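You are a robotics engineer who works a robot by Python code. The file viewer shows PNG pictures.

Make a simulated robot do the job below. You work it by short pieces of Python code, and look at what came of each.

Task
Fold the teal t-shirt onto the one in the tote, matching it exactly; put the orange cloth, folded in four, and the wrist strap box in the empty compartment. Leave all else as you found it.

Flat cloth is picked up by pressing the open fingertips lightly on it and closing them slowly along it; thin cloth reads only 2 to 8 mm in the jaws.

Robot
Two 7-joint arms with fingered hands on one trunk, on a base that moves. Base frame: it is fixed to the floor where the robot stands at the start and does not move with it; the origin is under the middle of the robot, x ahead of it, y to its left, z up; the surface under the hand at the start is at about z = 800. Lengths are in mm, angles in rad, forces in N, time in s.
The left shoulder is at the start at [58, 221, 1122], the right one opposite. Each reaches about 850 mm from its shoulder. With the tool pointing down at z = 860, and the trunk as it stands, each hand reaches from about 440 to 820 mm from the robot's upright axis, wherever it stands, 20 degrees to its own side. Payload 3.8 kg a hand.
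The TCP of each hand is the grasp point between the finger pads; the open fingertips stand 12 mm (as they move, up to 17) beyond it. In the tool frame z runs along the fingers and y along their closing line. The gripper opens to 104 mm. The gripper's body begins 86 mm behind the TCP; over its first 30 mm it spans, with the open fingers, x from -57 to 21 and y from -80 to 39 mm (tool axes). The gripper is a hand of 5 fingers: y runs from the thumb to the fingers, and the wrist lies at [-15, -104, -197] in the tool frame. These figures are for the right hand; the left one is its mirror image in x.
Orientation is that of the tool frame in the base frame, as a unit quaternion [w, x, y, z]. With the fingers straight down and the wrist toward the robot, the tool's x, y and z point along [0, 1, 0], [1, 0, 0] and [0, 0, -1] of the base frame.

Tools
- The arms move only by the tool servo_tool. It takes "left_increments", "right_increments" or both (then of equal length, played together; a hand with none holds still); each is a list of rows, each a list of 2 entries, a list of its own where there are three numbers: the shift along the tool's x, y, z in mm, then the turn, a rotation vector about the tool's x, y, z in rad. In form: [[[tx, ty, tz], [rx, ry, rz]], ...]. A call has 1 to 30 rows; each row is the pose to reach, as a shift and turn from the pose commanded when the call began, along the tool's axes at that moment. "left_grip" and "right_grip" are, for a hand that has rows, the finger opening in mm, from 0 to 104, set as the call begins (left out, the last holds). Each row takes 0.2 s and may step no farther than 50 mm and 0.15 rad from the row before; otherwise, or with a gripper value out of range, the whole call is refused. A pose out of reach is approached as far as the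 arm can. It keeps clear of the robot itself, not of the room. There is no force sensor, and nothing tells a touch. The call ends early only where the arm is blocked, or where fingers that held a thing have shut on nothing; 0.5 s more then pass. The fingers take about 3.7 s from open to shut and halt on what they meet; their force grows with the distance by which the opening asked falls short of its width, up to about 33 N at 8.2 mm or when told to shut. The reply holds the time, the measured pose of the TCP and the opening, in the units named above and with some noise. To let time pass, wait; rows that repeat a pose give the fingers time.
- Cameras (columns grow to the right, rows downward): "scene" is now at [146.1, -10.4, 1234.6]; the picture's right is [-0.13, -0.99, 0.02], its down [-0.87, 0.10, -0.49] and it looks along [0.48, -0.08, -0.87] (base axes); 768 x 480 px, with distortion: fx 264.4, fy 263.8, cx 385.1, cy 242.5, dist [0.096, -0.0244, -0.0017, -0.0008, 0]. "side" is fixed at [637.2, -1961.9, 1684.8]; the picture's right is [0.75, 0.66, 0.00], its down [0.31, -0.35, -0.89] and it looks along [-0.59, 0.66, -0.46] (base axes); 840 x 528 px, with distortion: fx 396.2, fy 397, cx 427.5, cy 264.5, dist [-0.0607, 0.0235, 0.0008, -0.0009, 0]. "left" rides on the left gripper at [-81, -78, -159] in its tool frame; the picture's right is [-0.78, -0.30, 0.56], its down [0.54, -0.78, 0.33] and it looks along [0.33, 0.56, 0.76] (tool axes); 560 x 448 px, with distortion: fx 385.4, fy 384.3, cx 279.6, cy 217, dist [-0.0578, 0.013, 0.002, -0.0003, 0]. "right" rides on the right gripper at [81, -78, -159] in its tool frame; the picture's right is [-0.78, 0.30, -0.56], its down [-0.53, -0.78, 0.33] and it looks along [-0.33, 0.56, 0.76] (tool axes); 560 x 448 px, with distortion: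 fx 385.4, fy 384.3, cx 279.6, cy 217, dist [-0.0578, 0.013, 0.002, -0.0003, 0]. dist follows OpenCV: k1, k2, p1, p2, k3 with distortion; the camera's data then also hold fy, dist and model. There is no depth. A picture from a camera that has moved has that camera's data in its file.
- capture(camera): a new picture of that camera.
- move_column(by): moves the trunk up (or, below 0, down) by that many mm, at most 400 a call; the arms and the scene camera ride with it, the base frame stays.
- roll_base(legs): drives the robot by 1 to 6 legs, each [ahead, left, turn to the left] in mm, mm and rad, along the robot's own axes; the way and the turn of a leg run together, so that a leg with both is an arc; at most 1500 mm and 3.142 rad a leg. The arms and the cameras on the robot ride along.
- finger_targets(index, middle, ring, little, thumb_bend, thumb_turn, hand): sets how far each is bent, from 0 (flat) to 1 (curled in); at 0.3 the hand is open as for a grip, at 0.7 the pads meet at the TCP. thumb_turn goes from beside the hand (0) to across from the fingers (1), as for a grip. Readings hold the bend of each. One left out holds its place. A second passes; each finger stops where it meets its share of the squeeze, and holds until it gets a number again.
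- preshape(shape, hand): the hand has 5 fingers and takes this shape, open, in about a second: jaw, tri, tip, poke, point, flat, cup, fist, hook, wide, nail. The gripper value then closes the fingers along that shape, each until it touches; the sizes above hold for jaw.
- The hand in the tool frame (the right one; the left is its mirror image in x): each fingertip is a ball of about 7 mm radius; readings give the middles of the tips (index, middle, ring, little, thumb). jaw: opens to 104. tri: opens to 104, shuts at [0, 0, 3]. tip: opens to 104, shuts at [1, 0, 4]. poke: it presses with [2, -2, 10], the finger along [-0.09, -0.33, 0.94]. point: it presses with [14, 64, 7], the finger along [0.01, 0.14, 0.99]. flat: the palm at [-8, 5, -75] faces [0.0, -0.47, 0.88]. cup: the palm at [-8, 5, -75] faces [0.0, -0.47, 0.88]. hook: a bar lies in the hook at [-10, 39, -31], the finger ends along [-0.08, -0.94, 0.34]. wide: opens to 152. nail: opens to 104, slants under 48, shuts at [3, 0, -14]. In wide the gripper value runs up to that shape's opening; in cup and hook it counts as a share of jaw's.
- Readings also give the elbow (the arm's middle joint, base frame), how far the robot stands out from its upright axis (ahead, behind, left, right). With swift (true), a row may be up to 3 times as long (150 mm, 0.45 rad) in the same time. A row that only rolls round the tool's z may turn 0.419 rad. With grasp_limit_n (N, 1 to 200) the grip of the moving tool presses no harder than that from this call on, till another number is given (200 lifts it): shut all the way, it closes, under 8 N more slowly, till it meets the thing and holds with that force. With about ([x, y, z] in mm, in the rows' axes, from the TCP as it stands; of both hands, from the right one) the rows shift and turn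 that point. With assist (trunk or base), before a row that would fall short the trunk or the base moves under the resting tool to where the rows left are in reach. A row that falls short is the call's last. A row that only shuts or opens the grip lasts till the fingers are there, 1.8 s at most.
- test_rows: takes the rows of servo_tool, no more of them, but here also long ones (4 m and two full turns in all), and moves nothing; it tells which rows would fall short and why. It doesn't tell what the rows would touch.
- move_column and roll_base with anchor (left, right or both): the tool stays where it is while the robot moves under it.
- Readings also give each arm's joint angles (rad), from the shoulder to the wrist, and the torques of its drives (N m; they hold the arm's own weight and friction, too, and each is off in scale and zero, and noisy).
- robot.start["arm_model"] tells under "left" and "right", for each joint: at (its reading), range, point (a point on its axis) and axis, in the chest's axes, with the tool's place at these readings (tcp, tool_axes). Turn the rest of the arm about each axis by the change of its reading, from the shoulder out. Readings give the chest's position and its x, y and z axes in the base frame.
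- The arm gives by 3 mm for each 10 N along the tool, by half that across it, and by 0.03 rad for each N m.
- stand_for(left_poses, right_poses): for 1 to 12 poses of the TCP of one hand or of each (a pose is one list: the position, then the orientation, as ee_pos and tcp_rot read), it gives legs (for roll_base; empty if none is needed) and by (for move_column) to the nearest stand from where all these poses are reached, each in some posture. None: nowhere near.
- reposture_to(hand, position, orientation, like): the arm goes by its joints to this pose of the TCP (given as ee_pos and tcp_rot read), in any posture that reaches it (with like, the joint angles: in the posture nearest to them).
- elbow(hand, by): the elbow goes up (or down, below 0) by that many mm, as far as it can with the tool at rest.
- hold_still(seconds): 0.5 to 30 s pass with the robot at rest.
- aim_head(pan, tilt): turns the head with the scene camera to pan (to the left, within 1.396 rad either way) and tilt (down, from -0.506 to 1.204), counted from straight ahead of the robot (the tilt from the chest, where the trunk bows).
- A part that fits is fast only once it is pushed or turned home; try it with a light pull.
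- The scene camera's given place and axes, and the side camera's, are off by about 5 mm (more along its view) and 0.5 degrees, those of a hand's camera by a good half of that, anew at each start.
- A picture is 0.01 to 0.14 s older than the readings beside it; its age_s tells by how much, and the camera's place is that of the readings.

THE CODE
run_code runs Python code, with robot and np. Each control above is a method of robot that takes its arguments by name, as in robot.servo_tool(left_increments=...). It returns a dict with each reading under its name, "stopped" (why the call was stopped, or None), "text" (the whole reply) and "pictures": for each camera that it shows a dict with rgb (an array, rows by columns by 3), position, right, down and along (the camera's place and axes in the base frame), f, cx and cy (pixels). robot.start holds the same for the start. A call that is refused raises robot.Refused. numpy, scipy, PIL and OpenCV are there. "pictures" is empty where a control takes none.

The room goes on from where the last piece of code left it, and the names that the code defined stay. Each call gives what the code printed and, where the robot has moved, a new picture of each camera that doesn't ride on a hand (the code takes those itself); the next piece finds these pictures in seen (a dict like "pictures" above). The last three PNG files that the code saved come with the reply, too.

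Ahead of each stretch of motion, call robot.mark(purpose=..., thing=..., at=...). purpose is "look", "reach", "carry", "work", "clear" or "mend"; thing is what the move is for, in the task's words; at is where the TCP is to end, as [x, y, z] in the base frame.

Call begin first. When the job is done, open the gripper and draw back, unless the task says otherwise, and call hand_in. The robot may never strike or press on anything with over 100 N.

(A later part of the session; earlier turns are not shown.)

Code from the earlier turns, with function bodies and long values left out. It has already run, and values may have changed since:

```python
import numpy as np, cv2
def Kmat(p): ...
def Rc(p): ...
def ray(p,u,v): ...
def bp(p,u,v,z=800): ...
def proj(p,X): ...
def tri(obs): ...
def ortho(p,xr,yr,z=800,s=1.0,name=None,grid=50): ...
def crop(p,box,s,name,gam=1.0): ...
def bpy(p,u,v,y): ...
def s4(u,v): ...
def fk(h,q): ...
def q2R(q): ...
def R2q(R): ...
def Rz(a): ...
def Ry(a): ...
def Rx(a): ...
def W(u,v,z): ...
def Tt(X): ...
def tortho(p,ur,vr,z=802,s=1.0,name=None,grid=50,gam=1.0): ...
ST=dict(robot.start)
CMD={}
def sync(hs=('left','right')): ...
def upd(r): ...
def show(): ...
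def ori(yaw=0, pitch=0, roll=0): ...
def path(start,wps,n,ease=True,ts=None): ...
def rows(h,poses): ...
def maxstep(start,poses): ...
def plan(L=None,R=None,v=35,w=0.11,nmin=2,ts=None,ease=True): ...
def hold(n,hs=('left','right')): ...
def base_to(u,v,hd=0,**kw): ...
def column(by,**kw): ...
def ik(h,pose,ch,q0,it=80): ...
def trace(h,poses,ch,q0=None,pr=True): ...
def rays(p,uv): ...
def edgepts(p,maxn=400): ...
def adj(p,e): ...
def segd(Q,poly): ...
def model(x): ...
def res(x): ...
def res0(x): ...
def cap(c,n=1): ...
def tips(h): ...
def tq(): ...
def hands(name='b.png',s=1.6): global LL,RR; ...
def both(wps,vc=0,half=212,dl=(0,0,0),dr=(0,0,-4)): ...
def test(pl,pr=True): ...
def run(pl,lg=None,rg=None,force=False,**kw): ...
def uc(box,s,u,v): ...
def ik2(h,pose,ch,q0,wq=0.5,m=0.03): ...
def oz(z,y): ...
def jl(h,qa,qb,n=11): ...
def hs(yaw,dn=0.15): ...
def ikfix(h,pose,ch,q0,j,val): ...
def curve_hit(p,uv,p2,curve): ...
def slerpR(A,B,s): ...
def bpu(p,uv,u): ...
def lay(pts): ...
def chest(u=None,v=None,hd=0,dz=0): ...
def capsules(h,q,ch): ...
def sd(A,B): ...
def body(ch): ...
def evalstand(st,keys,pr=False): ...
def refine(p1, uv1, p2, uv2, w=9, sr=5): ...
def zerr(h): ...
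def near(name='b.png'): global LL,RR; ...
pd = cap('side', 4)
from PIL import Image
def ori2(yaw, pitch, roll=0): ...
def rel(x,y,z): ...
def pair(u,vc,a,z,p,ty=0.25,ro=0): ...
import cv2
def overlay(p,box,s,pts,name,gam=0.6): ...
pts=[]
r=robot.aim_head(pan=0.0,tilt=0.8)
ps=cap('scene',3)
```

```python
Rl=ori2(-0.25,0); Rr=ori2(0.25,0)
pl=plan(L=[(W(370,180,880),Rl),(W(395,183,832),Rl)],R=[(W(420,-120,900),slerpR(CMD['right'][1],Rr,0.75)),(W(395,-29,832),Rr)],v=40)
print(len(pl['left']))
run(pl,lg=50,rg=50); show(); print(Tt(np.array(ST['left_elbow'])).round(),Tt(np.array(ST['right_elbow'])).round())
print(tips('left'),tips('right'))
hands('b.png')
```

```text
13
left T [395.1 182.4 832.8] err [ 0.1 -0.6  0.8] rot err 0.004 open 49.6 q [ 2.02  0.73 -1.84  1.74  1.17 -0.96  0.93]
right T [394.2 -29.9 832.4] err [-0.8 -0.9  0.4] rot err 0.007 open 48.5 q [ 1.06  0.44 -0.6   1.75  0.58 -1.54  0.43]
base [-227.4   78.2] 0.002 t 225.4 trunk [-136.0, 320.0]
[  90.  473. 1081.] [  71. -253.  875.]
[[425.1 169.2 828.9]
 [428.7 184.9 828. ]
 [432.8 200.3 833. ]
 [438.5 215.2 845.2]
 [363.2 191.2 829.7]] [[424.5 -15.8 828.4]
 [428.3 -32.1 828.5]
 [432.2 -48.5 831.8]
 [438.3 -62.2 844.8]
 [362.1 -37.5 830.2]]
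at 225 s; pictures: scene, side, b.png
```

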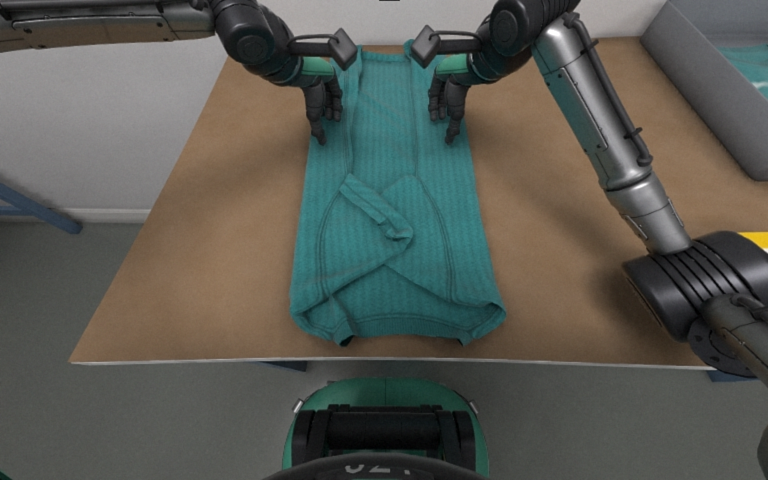

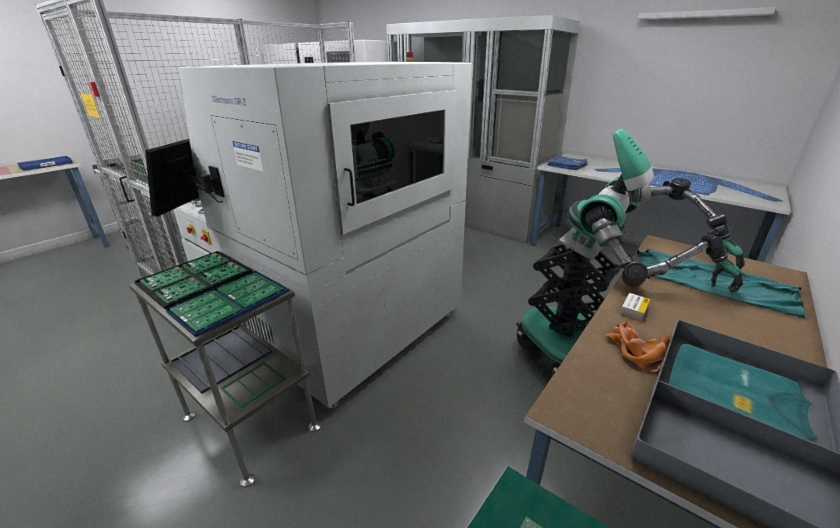

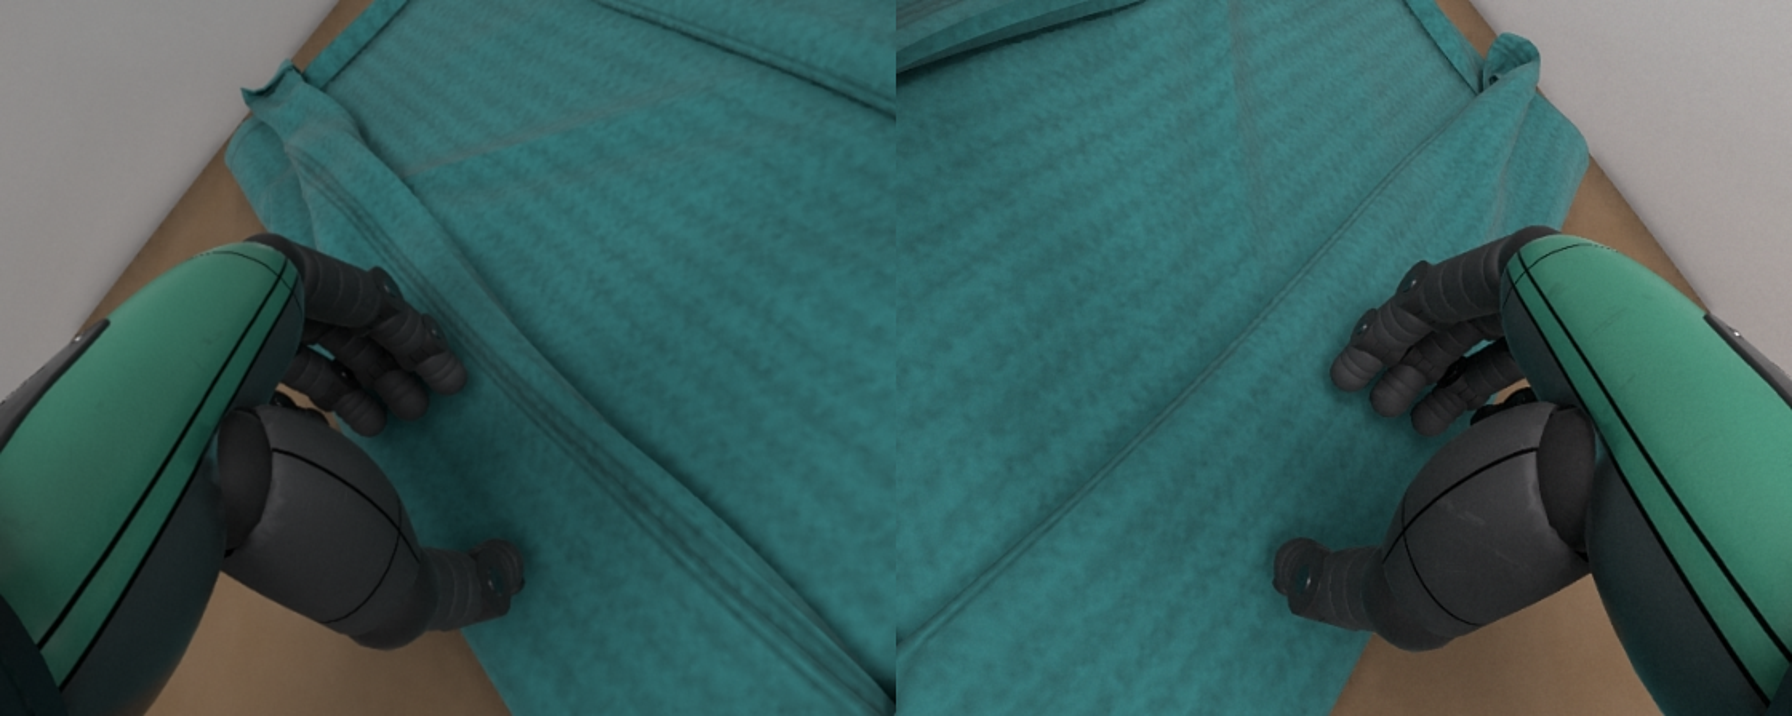

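```python
r=robot.elbow(hand='right',by=120); upd(r)
print(Tt(np.array(ST['left_elbow'])).round(),Tt(np.array(ST['right_elbow'])).round())
robot.mark(purpose='work',thing='teal t-shirt',at=W(305,77,817).round().tolist())
pl=plan(L=[(W(395,183,817),Rl)],R=[(W(395,-29,815),Rr)],v=7)
run(pl); show(); print(zerr('left'),zerr('right'))
```

```text
[  90.  473. 1081.] [  87. -321.  992.]
left T [395.2 182.2 820.3] err [ 0.2 -0.8  3.3] rot err 0.006 open 50.0 q [ 2.    0.73 -1.84  1.73  1.14 -0.94  0.94]
right T [394.8 -30.3 818. ] err [-0.2 -1.3  3. ] rot err 0.003 open 48.8 q [ 1.54  0.75 -1.29  1.74  0.94 -1.19  0.77]
base [-227.4   78.2] 0.002 t 228.3 trunk [-136.0, 320.0]
3.2999999999999545 3.0
at 228 s; pictures: scene, side
```

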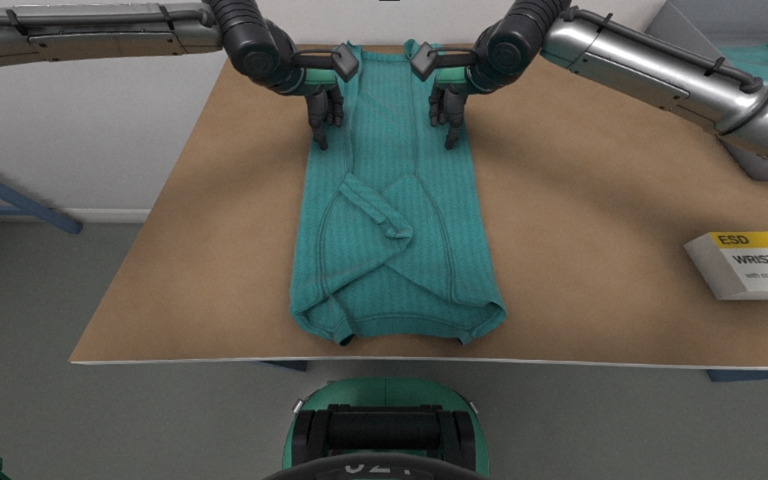

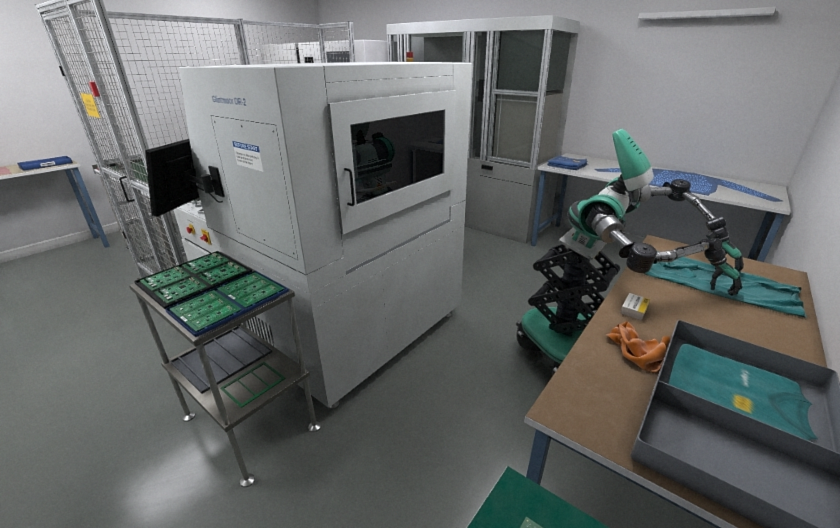

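```python
pl=plan(L=[(W(355,183,817.5),Rl)],R=[(W(355,-29,815.5),Rr)],v=9)
run(pl); show()
ps=cap('scene',3)
tortho(ps,(-100,750),(-250,400),808,1.2,'ortho.png'); hands('b.png')
```

```text
left T [356.1 182.1 819.8] err [ 1.1 -0.9  2.3] rot err 0.005 open 50.3 q [ 2.02  0.81 -1.86  1.9   1.07 -0.98  1.04]
right T [355.9 -30.  818.1] err [ 0.9 -1.   2.6] rot err 0.003 open 50.0 q [ 1.51  0.83 -1.28  1.91  0.9  -1.23  0.85]
base [-227.4   78.2] 0.002 t 230.0 trunk [-136.0, 320.0]
at 230 s; pictures: scene, side, ortho.png, b.png
```

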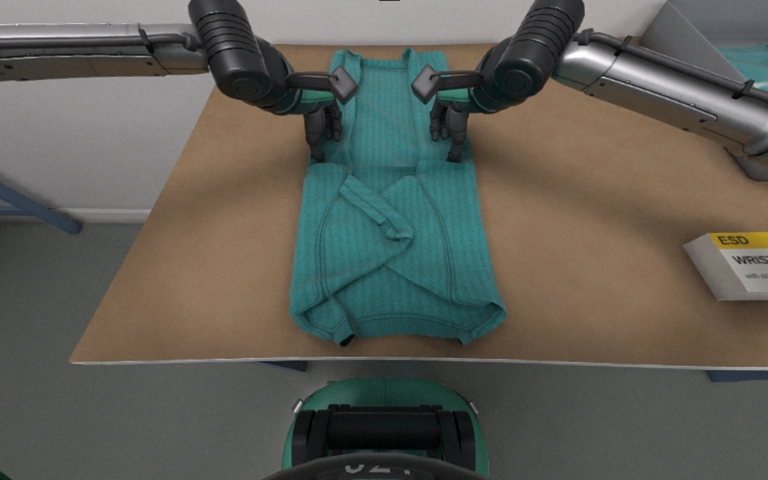

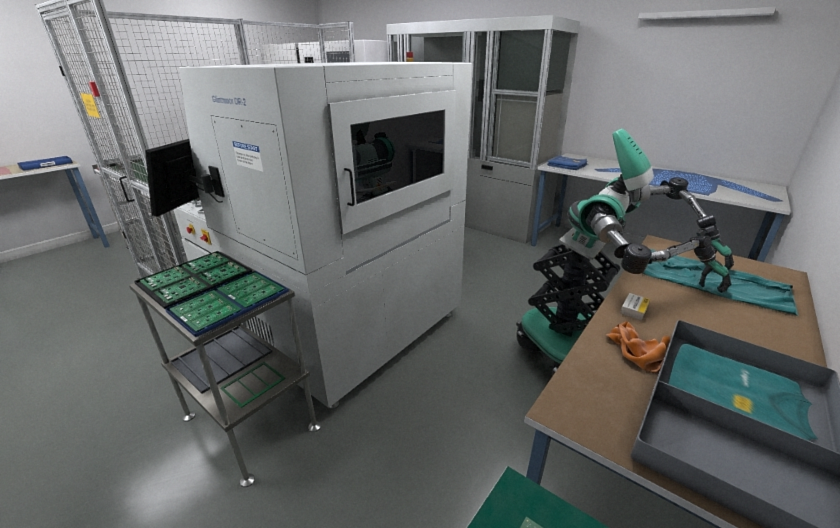

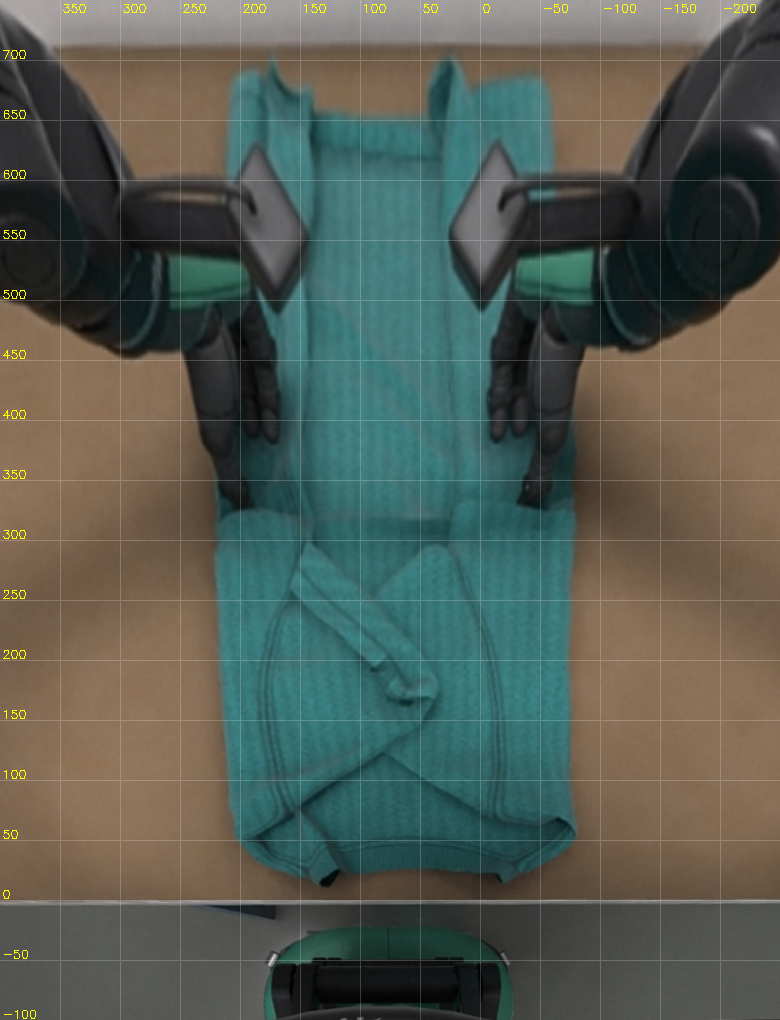

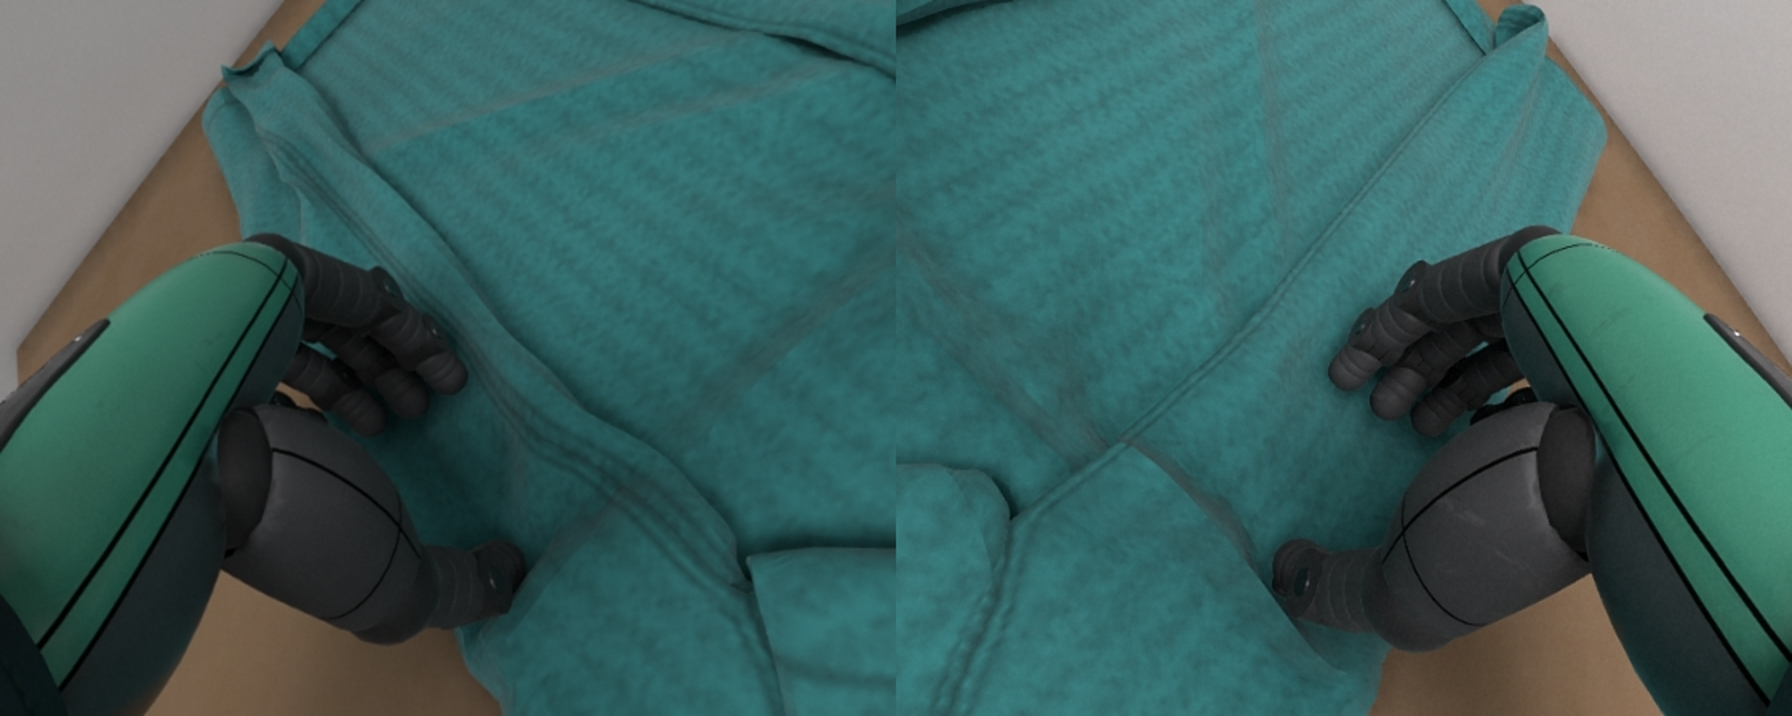

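```python
run(plan(L=[(W(320,183,817.5),Rl)],R=[(W(320,-29,815.5),Rr)],v=9))
robot.mark(purpose='reach',thing='teal t-shirt hem',at=W(595,76,818).round().tolist())
run(plan(L=[(W(324,183,850),Rl),(W(400,185,890),Rl),(W(545,185,875),Rl)],R=[(W(324,-29,850),Rr),(W(400,-31,890),Rr),(W(545,-31,875),Rr)],v=35))
r=base_to(-206,78,0.0); show()
ps=cap('scene',3)
tortho(ps,(-100,750),(-250,400),808,1.2,'ortho.png'); hands('b.png')
```

```text
left T [564.7 183.4 875.4] err [0. 0. 0.] rot err 0.0 open 50.0 q [ 1.94  0.29 -1.7   0.79  1.53 -0.94  0.3 ]
right T [564.  -33.2 875.9] err [0. 0. 0.] rot err 0.0 open 50.0 q [ 1.74  0.29 -1.22  0.82  1.12 -1.11  0.26]
base [-205.2   74.9] 0.002 t 236.5 trunk [-136.0, 320.0]
at 236 s; pictures: scene, side, ortho.png, b.png
```

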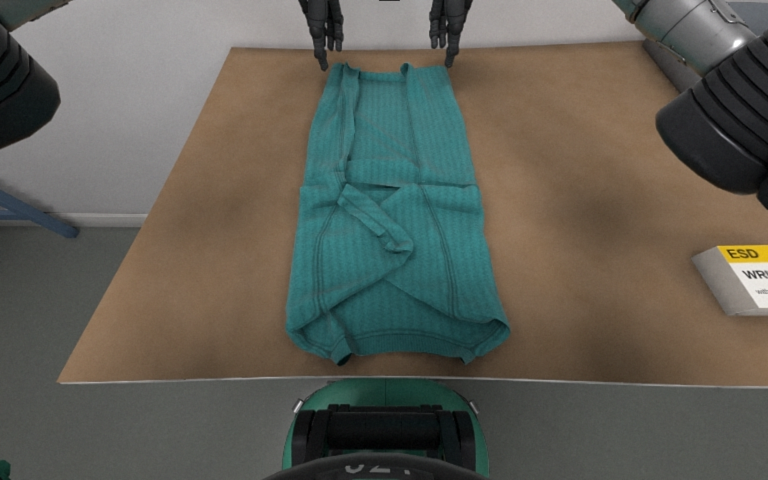

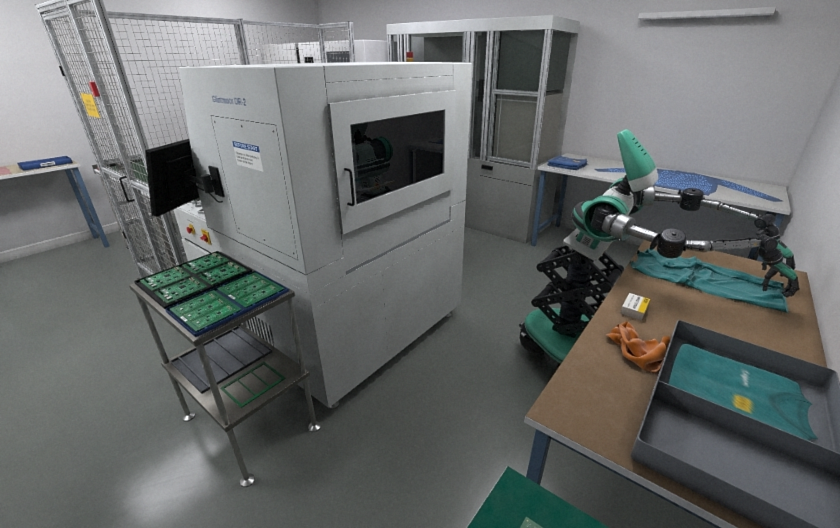

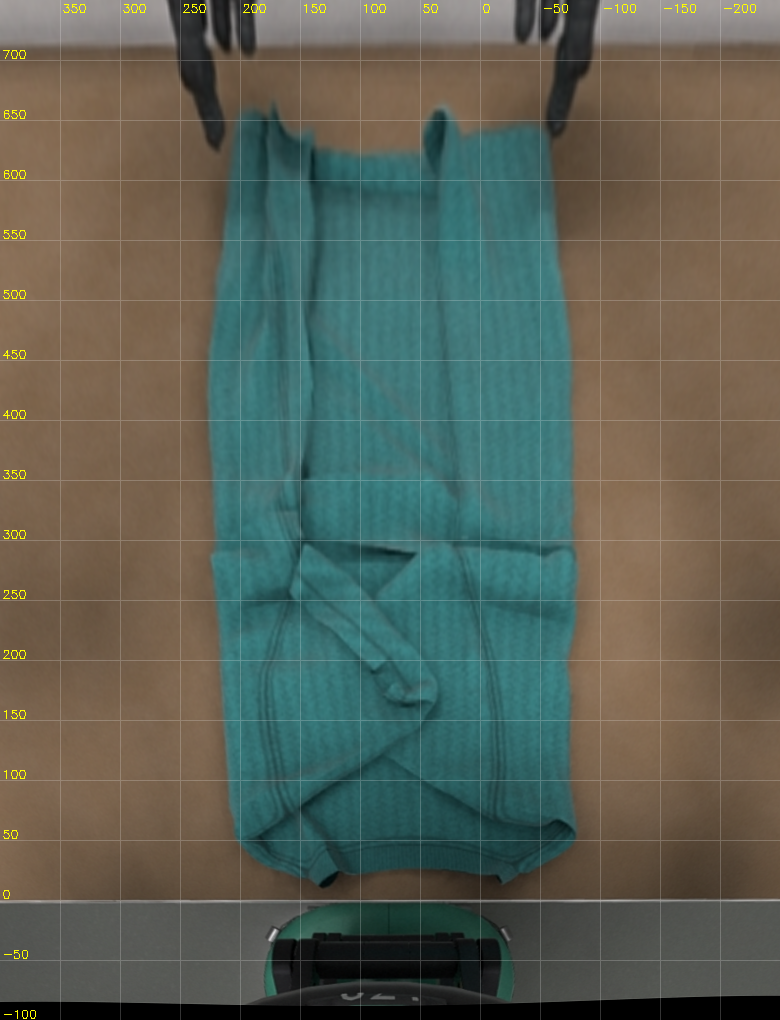

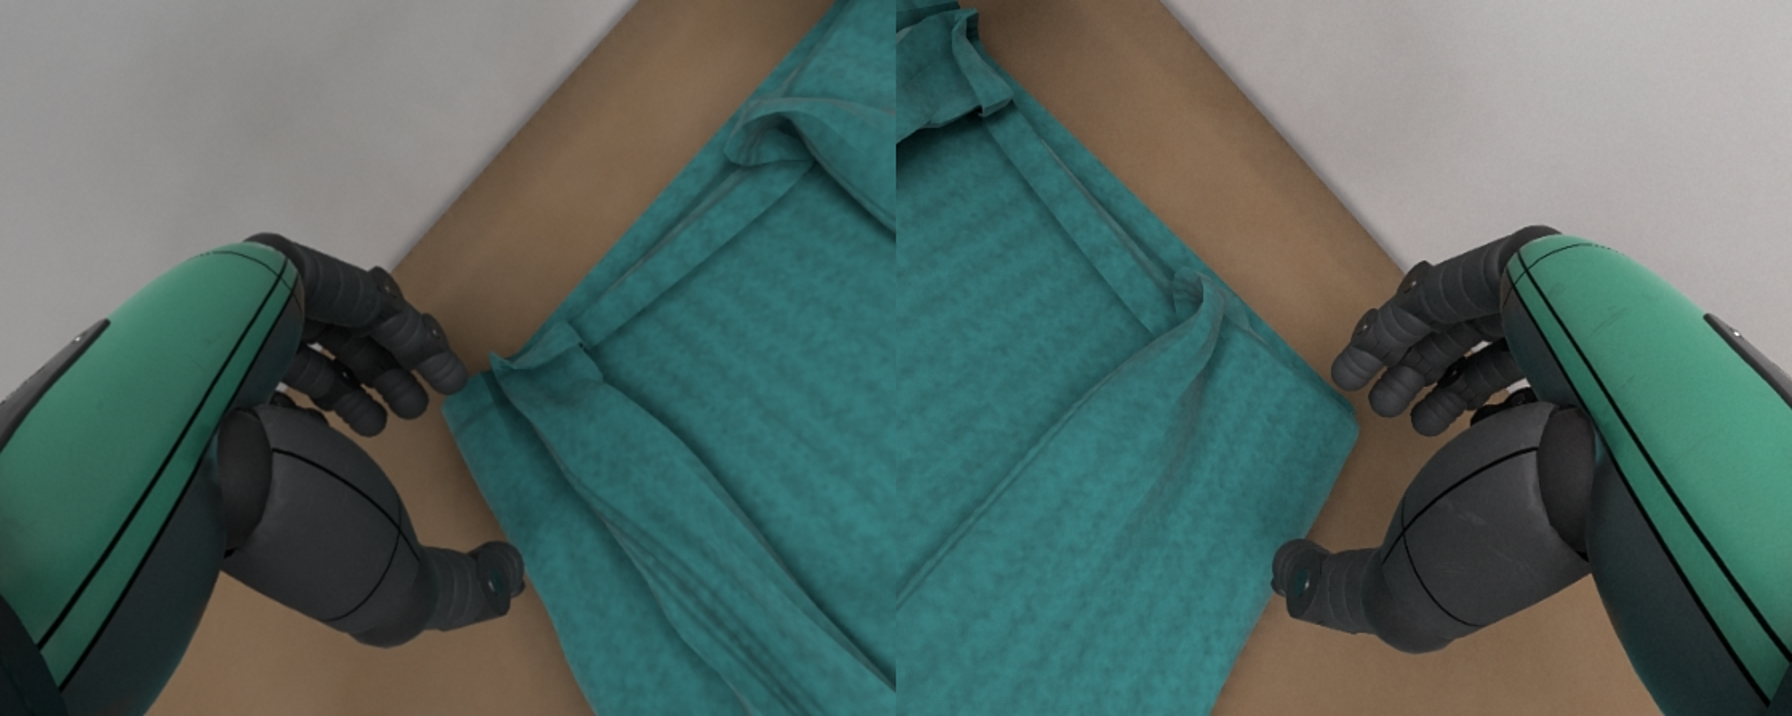

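```python
tortho(LL,(500,680),(60,260),815,4,'a.png',grid=20)
tortho(RR,(500,680),(-110,90),815,4,'b.png',grid=20)
im=Image.fromarray(np.hstack([np.array(Image.open('a.png').convert('RGB')),np.array(Image.open('b.png').convert('RGB'))])); im.save('a.png')
import os; os.remove('b.png')
for u in (600,605,610,615):
    test(plan(L=[(W(u,180,817),Rl)],R=[(W(u,-28,815),Rr)]))
```

```text
test(3 rows): ['left hand would fall short: row 3 (row 3: the arm is stretched; short by 12.0 mm and 0.0 rad; the last pose is in reach with the trunk moved by -50.0 mm; with assist the robot looks for a place from which the rows are in reach)', 'right hand would fall short: row 3 (row 3: the arm is stretched; short by 10.0 mm and 0.0 rad; the last pose is in reach with the trunk moved by -50.0 mm; with assist the robot looks for a place from which the rows are in reach)']
test(3 rows): ['left hand would fall short: row 3 (row 3: the arm is stretched; short by 20.0 mm and 0.0 rad; the last pose is in reach with the trunk moved by -50.0 mm; with assist the robot looks for a place from which the rows are in reach)', 'right hand would fall short: row 3 (row 3: the arm is stretched; short by 19.0 mm and 0.0 rad; the last pose is in reach with the trunk moved by -50.0 mm; with assist the robot looks for a place from which the rows are in reach)']
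test(3 rows): ['left hand would fall short: row 2, 3 (row 2: the arm is stretched; short by 5.0 mm and 0.0 rad; the last pose is in reach with the trunk moved by -50.0 mm; with assist the robot looks for a place from which the rows are in reach)', 'right hand would fall short: row 3 (row 3: the arm is stretched; short by 24.0 mm and 0.0 rad; the last pose is in reach with the trunk moved by -50.0 mm; with assist the robot looks for a place from which the rows are in reach)']
test(3 rows): ['left hand would fall short: row 2, 3 (row 2: the arm is stretched; short by 11.0 mm and 0.0 rad; the last pose is in reach with the trunk moved by -50.0 mm; with assist the robot looks for a place from which the rows are in reach)', 'right hand would fall short: row 2, 3 (row 2: the arm is stretched; short by 8.0 mm and 0.0 rad; the last pose is in reach with the trunk moved by -50.0 mm; with assist the robot looks for a place from which the rows are in reach)']
at 236 s; pictures: scene, side, a.png
```

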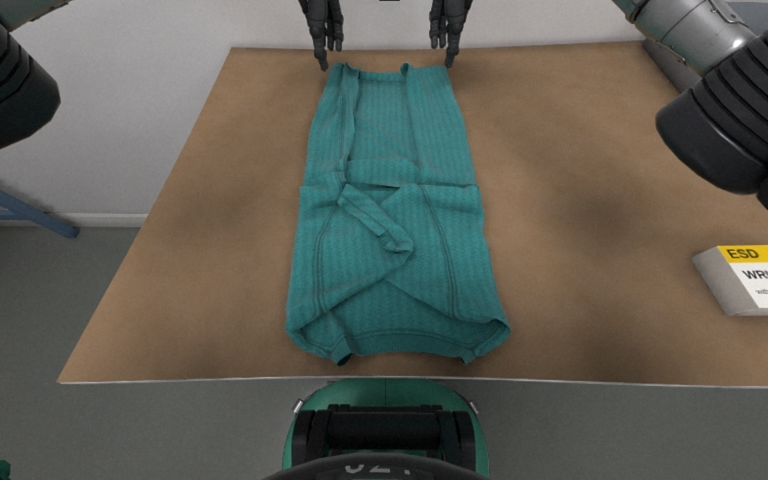

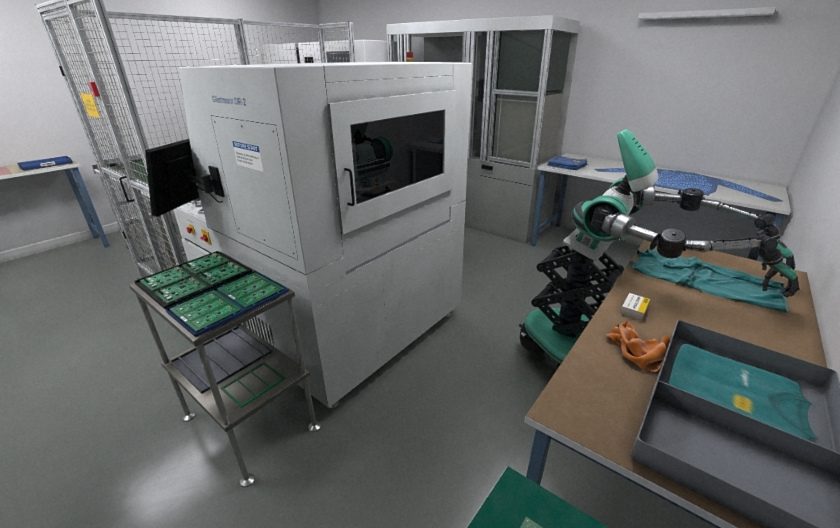

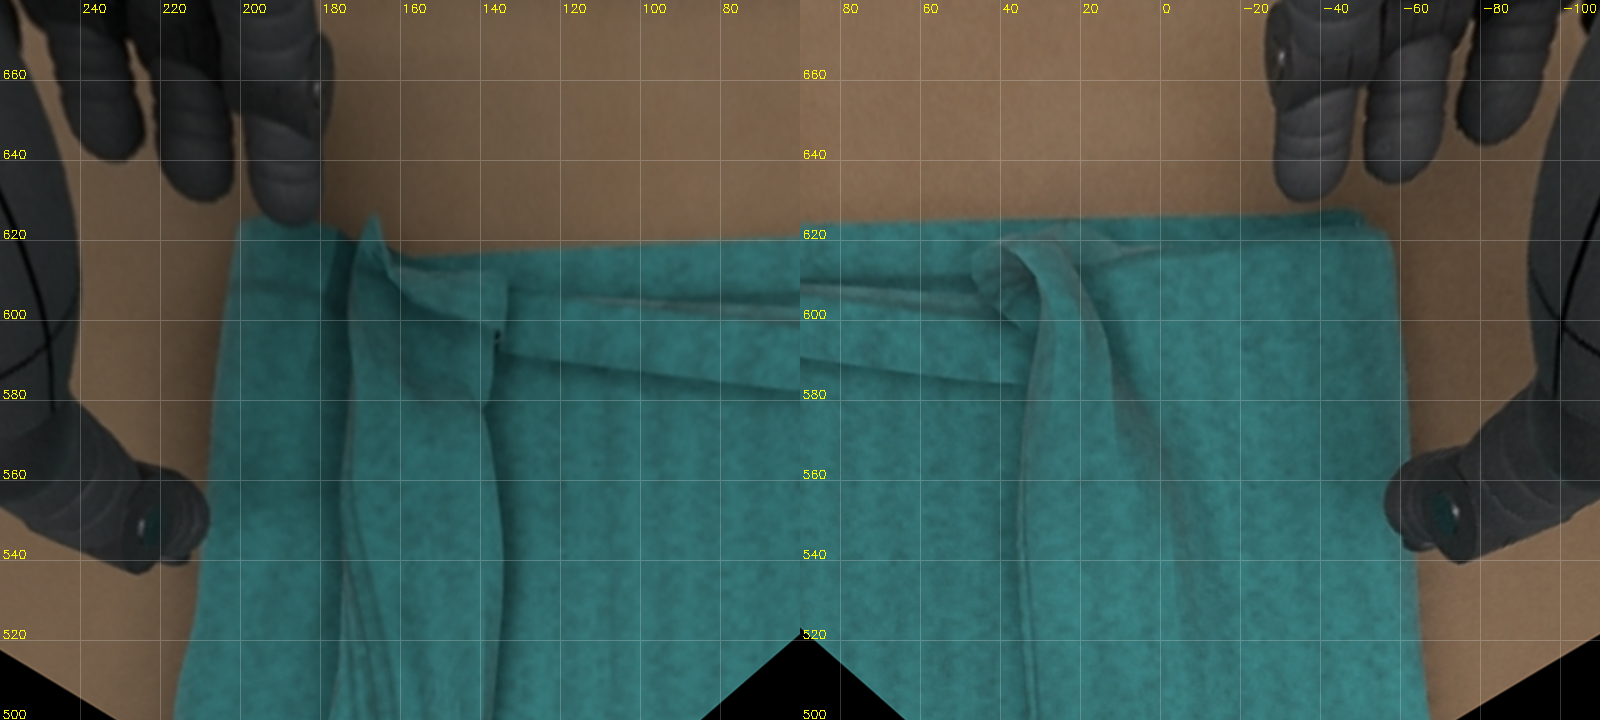

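```python
Rl=ori2(-0.12,0.03); Rr=ori2(0.12,0.03)
pl=plan(L=[(W(582,186,840),Rl),(W(585,186,817.5),Rl)],R=[(W(583,-33,838),Rr),(W(586,-33,815.5),Rr)],v=12)
if test(pl):
    run(pl,lg=44,rg=44); show(); print(tips('left'),tips('right')); near('b.png')
```

```text
test(10 rows): ['every row is in reach']
left T [584.4 185.7 820.4] err [-0.6 -0.3  2.9] rot err 0.001 open 43.7 q [ 1.84  0.2  -1.73  0.65  1.43 -0.84  0.44]
right T [585.5 -33.3 817.3] err [-0.5 -0.3  1.8] rot err 0.004 open 44.0 q [ 1.67  0.2  -1.25  0.65  1.01 -0.97  0.37]
base [-205.2   74.9] 0.002 t 238.8 trunk [-136.0, 320.0]
[[613.2 176.  818.1]
 [614.8 192.8 817.6]
 [617.1 210.1 821.6]
 [620.3 224.3 833.6]
 [554.9 189.  816.2]] [[613.3 -24.4 814.3]
 [615.6 -40.3 814.2]
 [617.7 -56.4 818.3]
 [621.8 -71.8 830.3]
 [555.6 -37.3 813.4]]
at 239 s; pictures: scene, side, b.png
```

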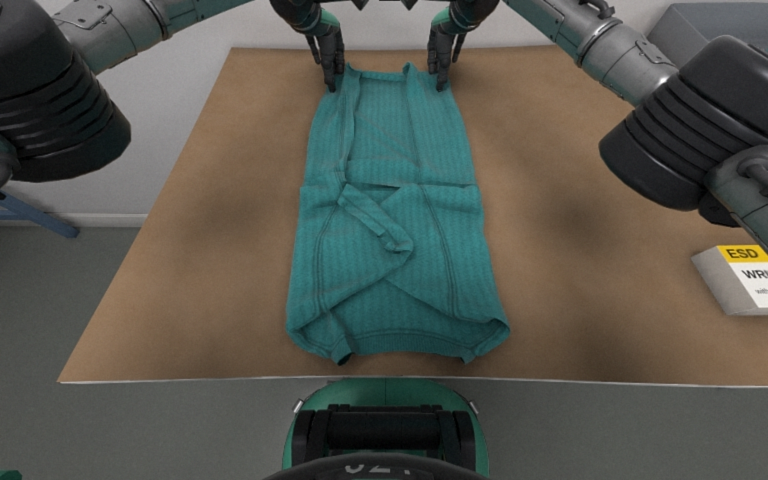

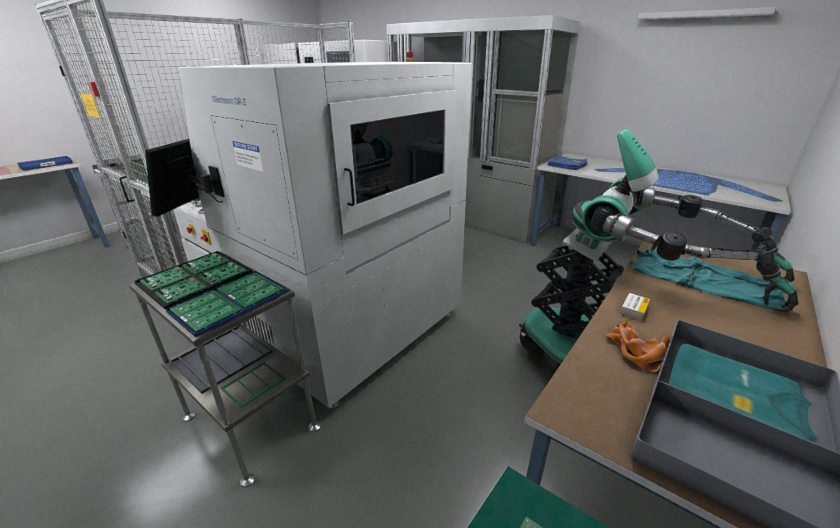

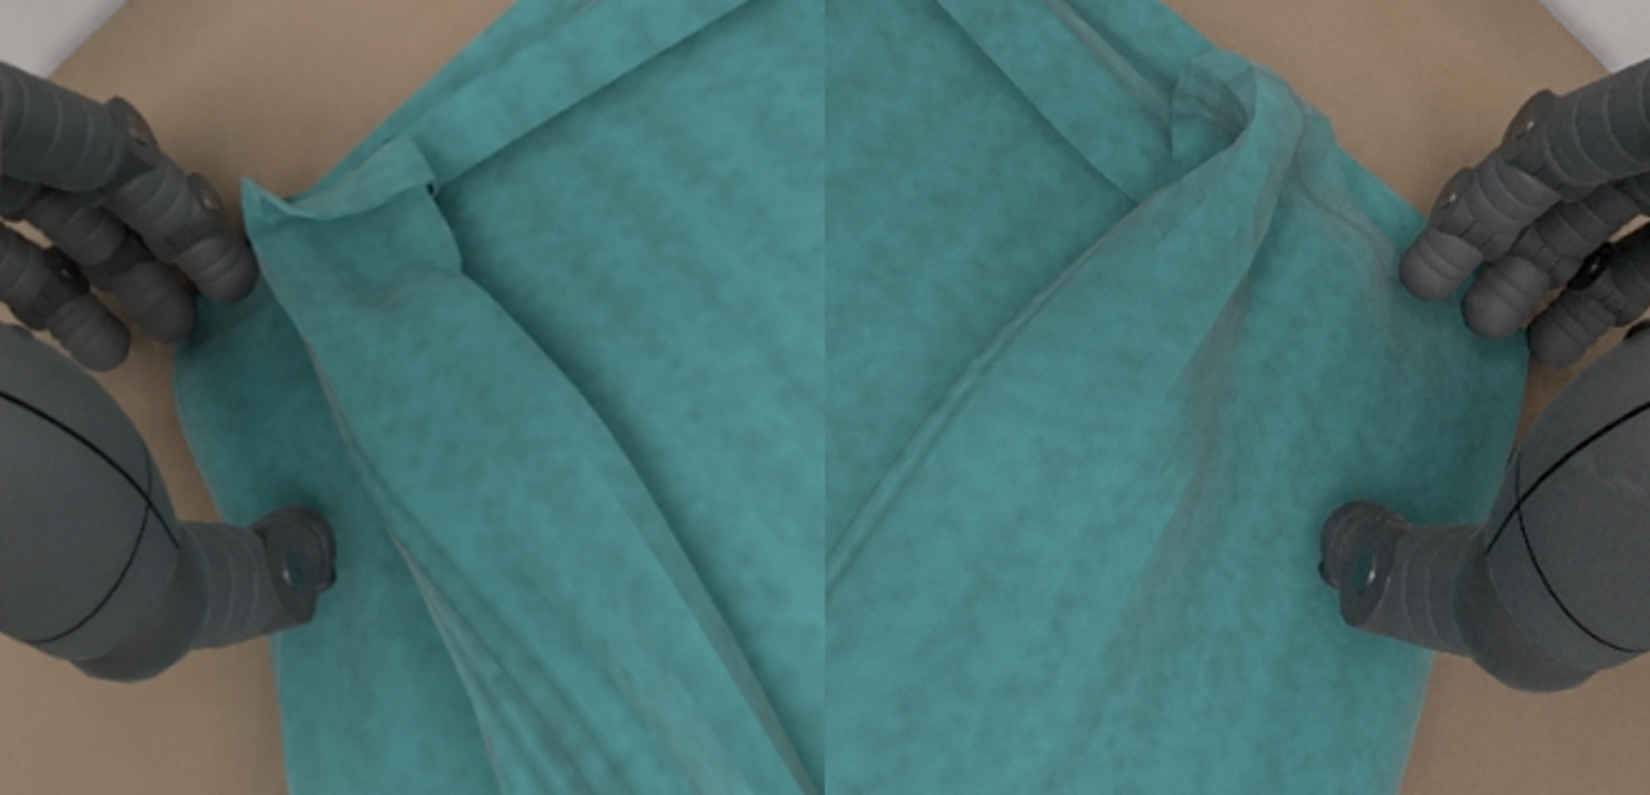

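```python
Rl=ori2(-0.12,0.012); Rr=ori2(0.12,0.018)
pl={'left':[(W(584,186,817),Rl)]*12,'right':[(W(585,-33,814.3),Rr)]*12}
run(pl,lg=0,rg=0,grasp_limit_n=16); show(); near('a.png')
robot.mark(purpose='work',thing='teal t-shirt (fold in half)',at=W(70,66,835).round().tolist())
Rl=ori2(-0.12,0.12); Rr=ori2(0.12,0.12)
run(plan(L=[(W(580,186,835),ori2(-0.12,0.04)),(W(560,186,868),Rl)],R=[(W(581,-33,833),ori2(0.12,0.04)),(W(561,-33,866),Rr)],v=12)); show(); hands('b.png')
```

```text
left T [583.9 185.4 820.9] err [-0.1 -0.6  3.9] rot err 0.008 open 0.0 q [ 1.84  0.18 -1.72  0.62  1.44 -0.86  0.41]
right T [584.5 -32.4 817.7] err [-0.5  0.6  3.4] rot err 0.006 open 0.0 q [ 1.67  0.19 -1.24  0.64  1.02 -0.98  0.36]
base [-205.3   74.9] 0.002 t 241.9 trunk [-136.0, 320.0]
left T [560.2 186.  867.6] err [ 0.2  0.  -0.4] rot err 0.007 open 0.0 q [ 1.98  0.41 -1.81  1.07  1.3  -0.83  0.72]
right T [561.4 -32.8 864.9] err [ 0.4  0.2 -1.1] rot err 0.001 open 0.0 q [ 1.68  0.4  -1.28  1.07  0.93 -1.04  0.6 ]
base [-205.2   74.9] 0.002 t 243.9 trunk [-136.0, 320.0]
at 244 s; pictures: scene, side, a.png, b.png
```

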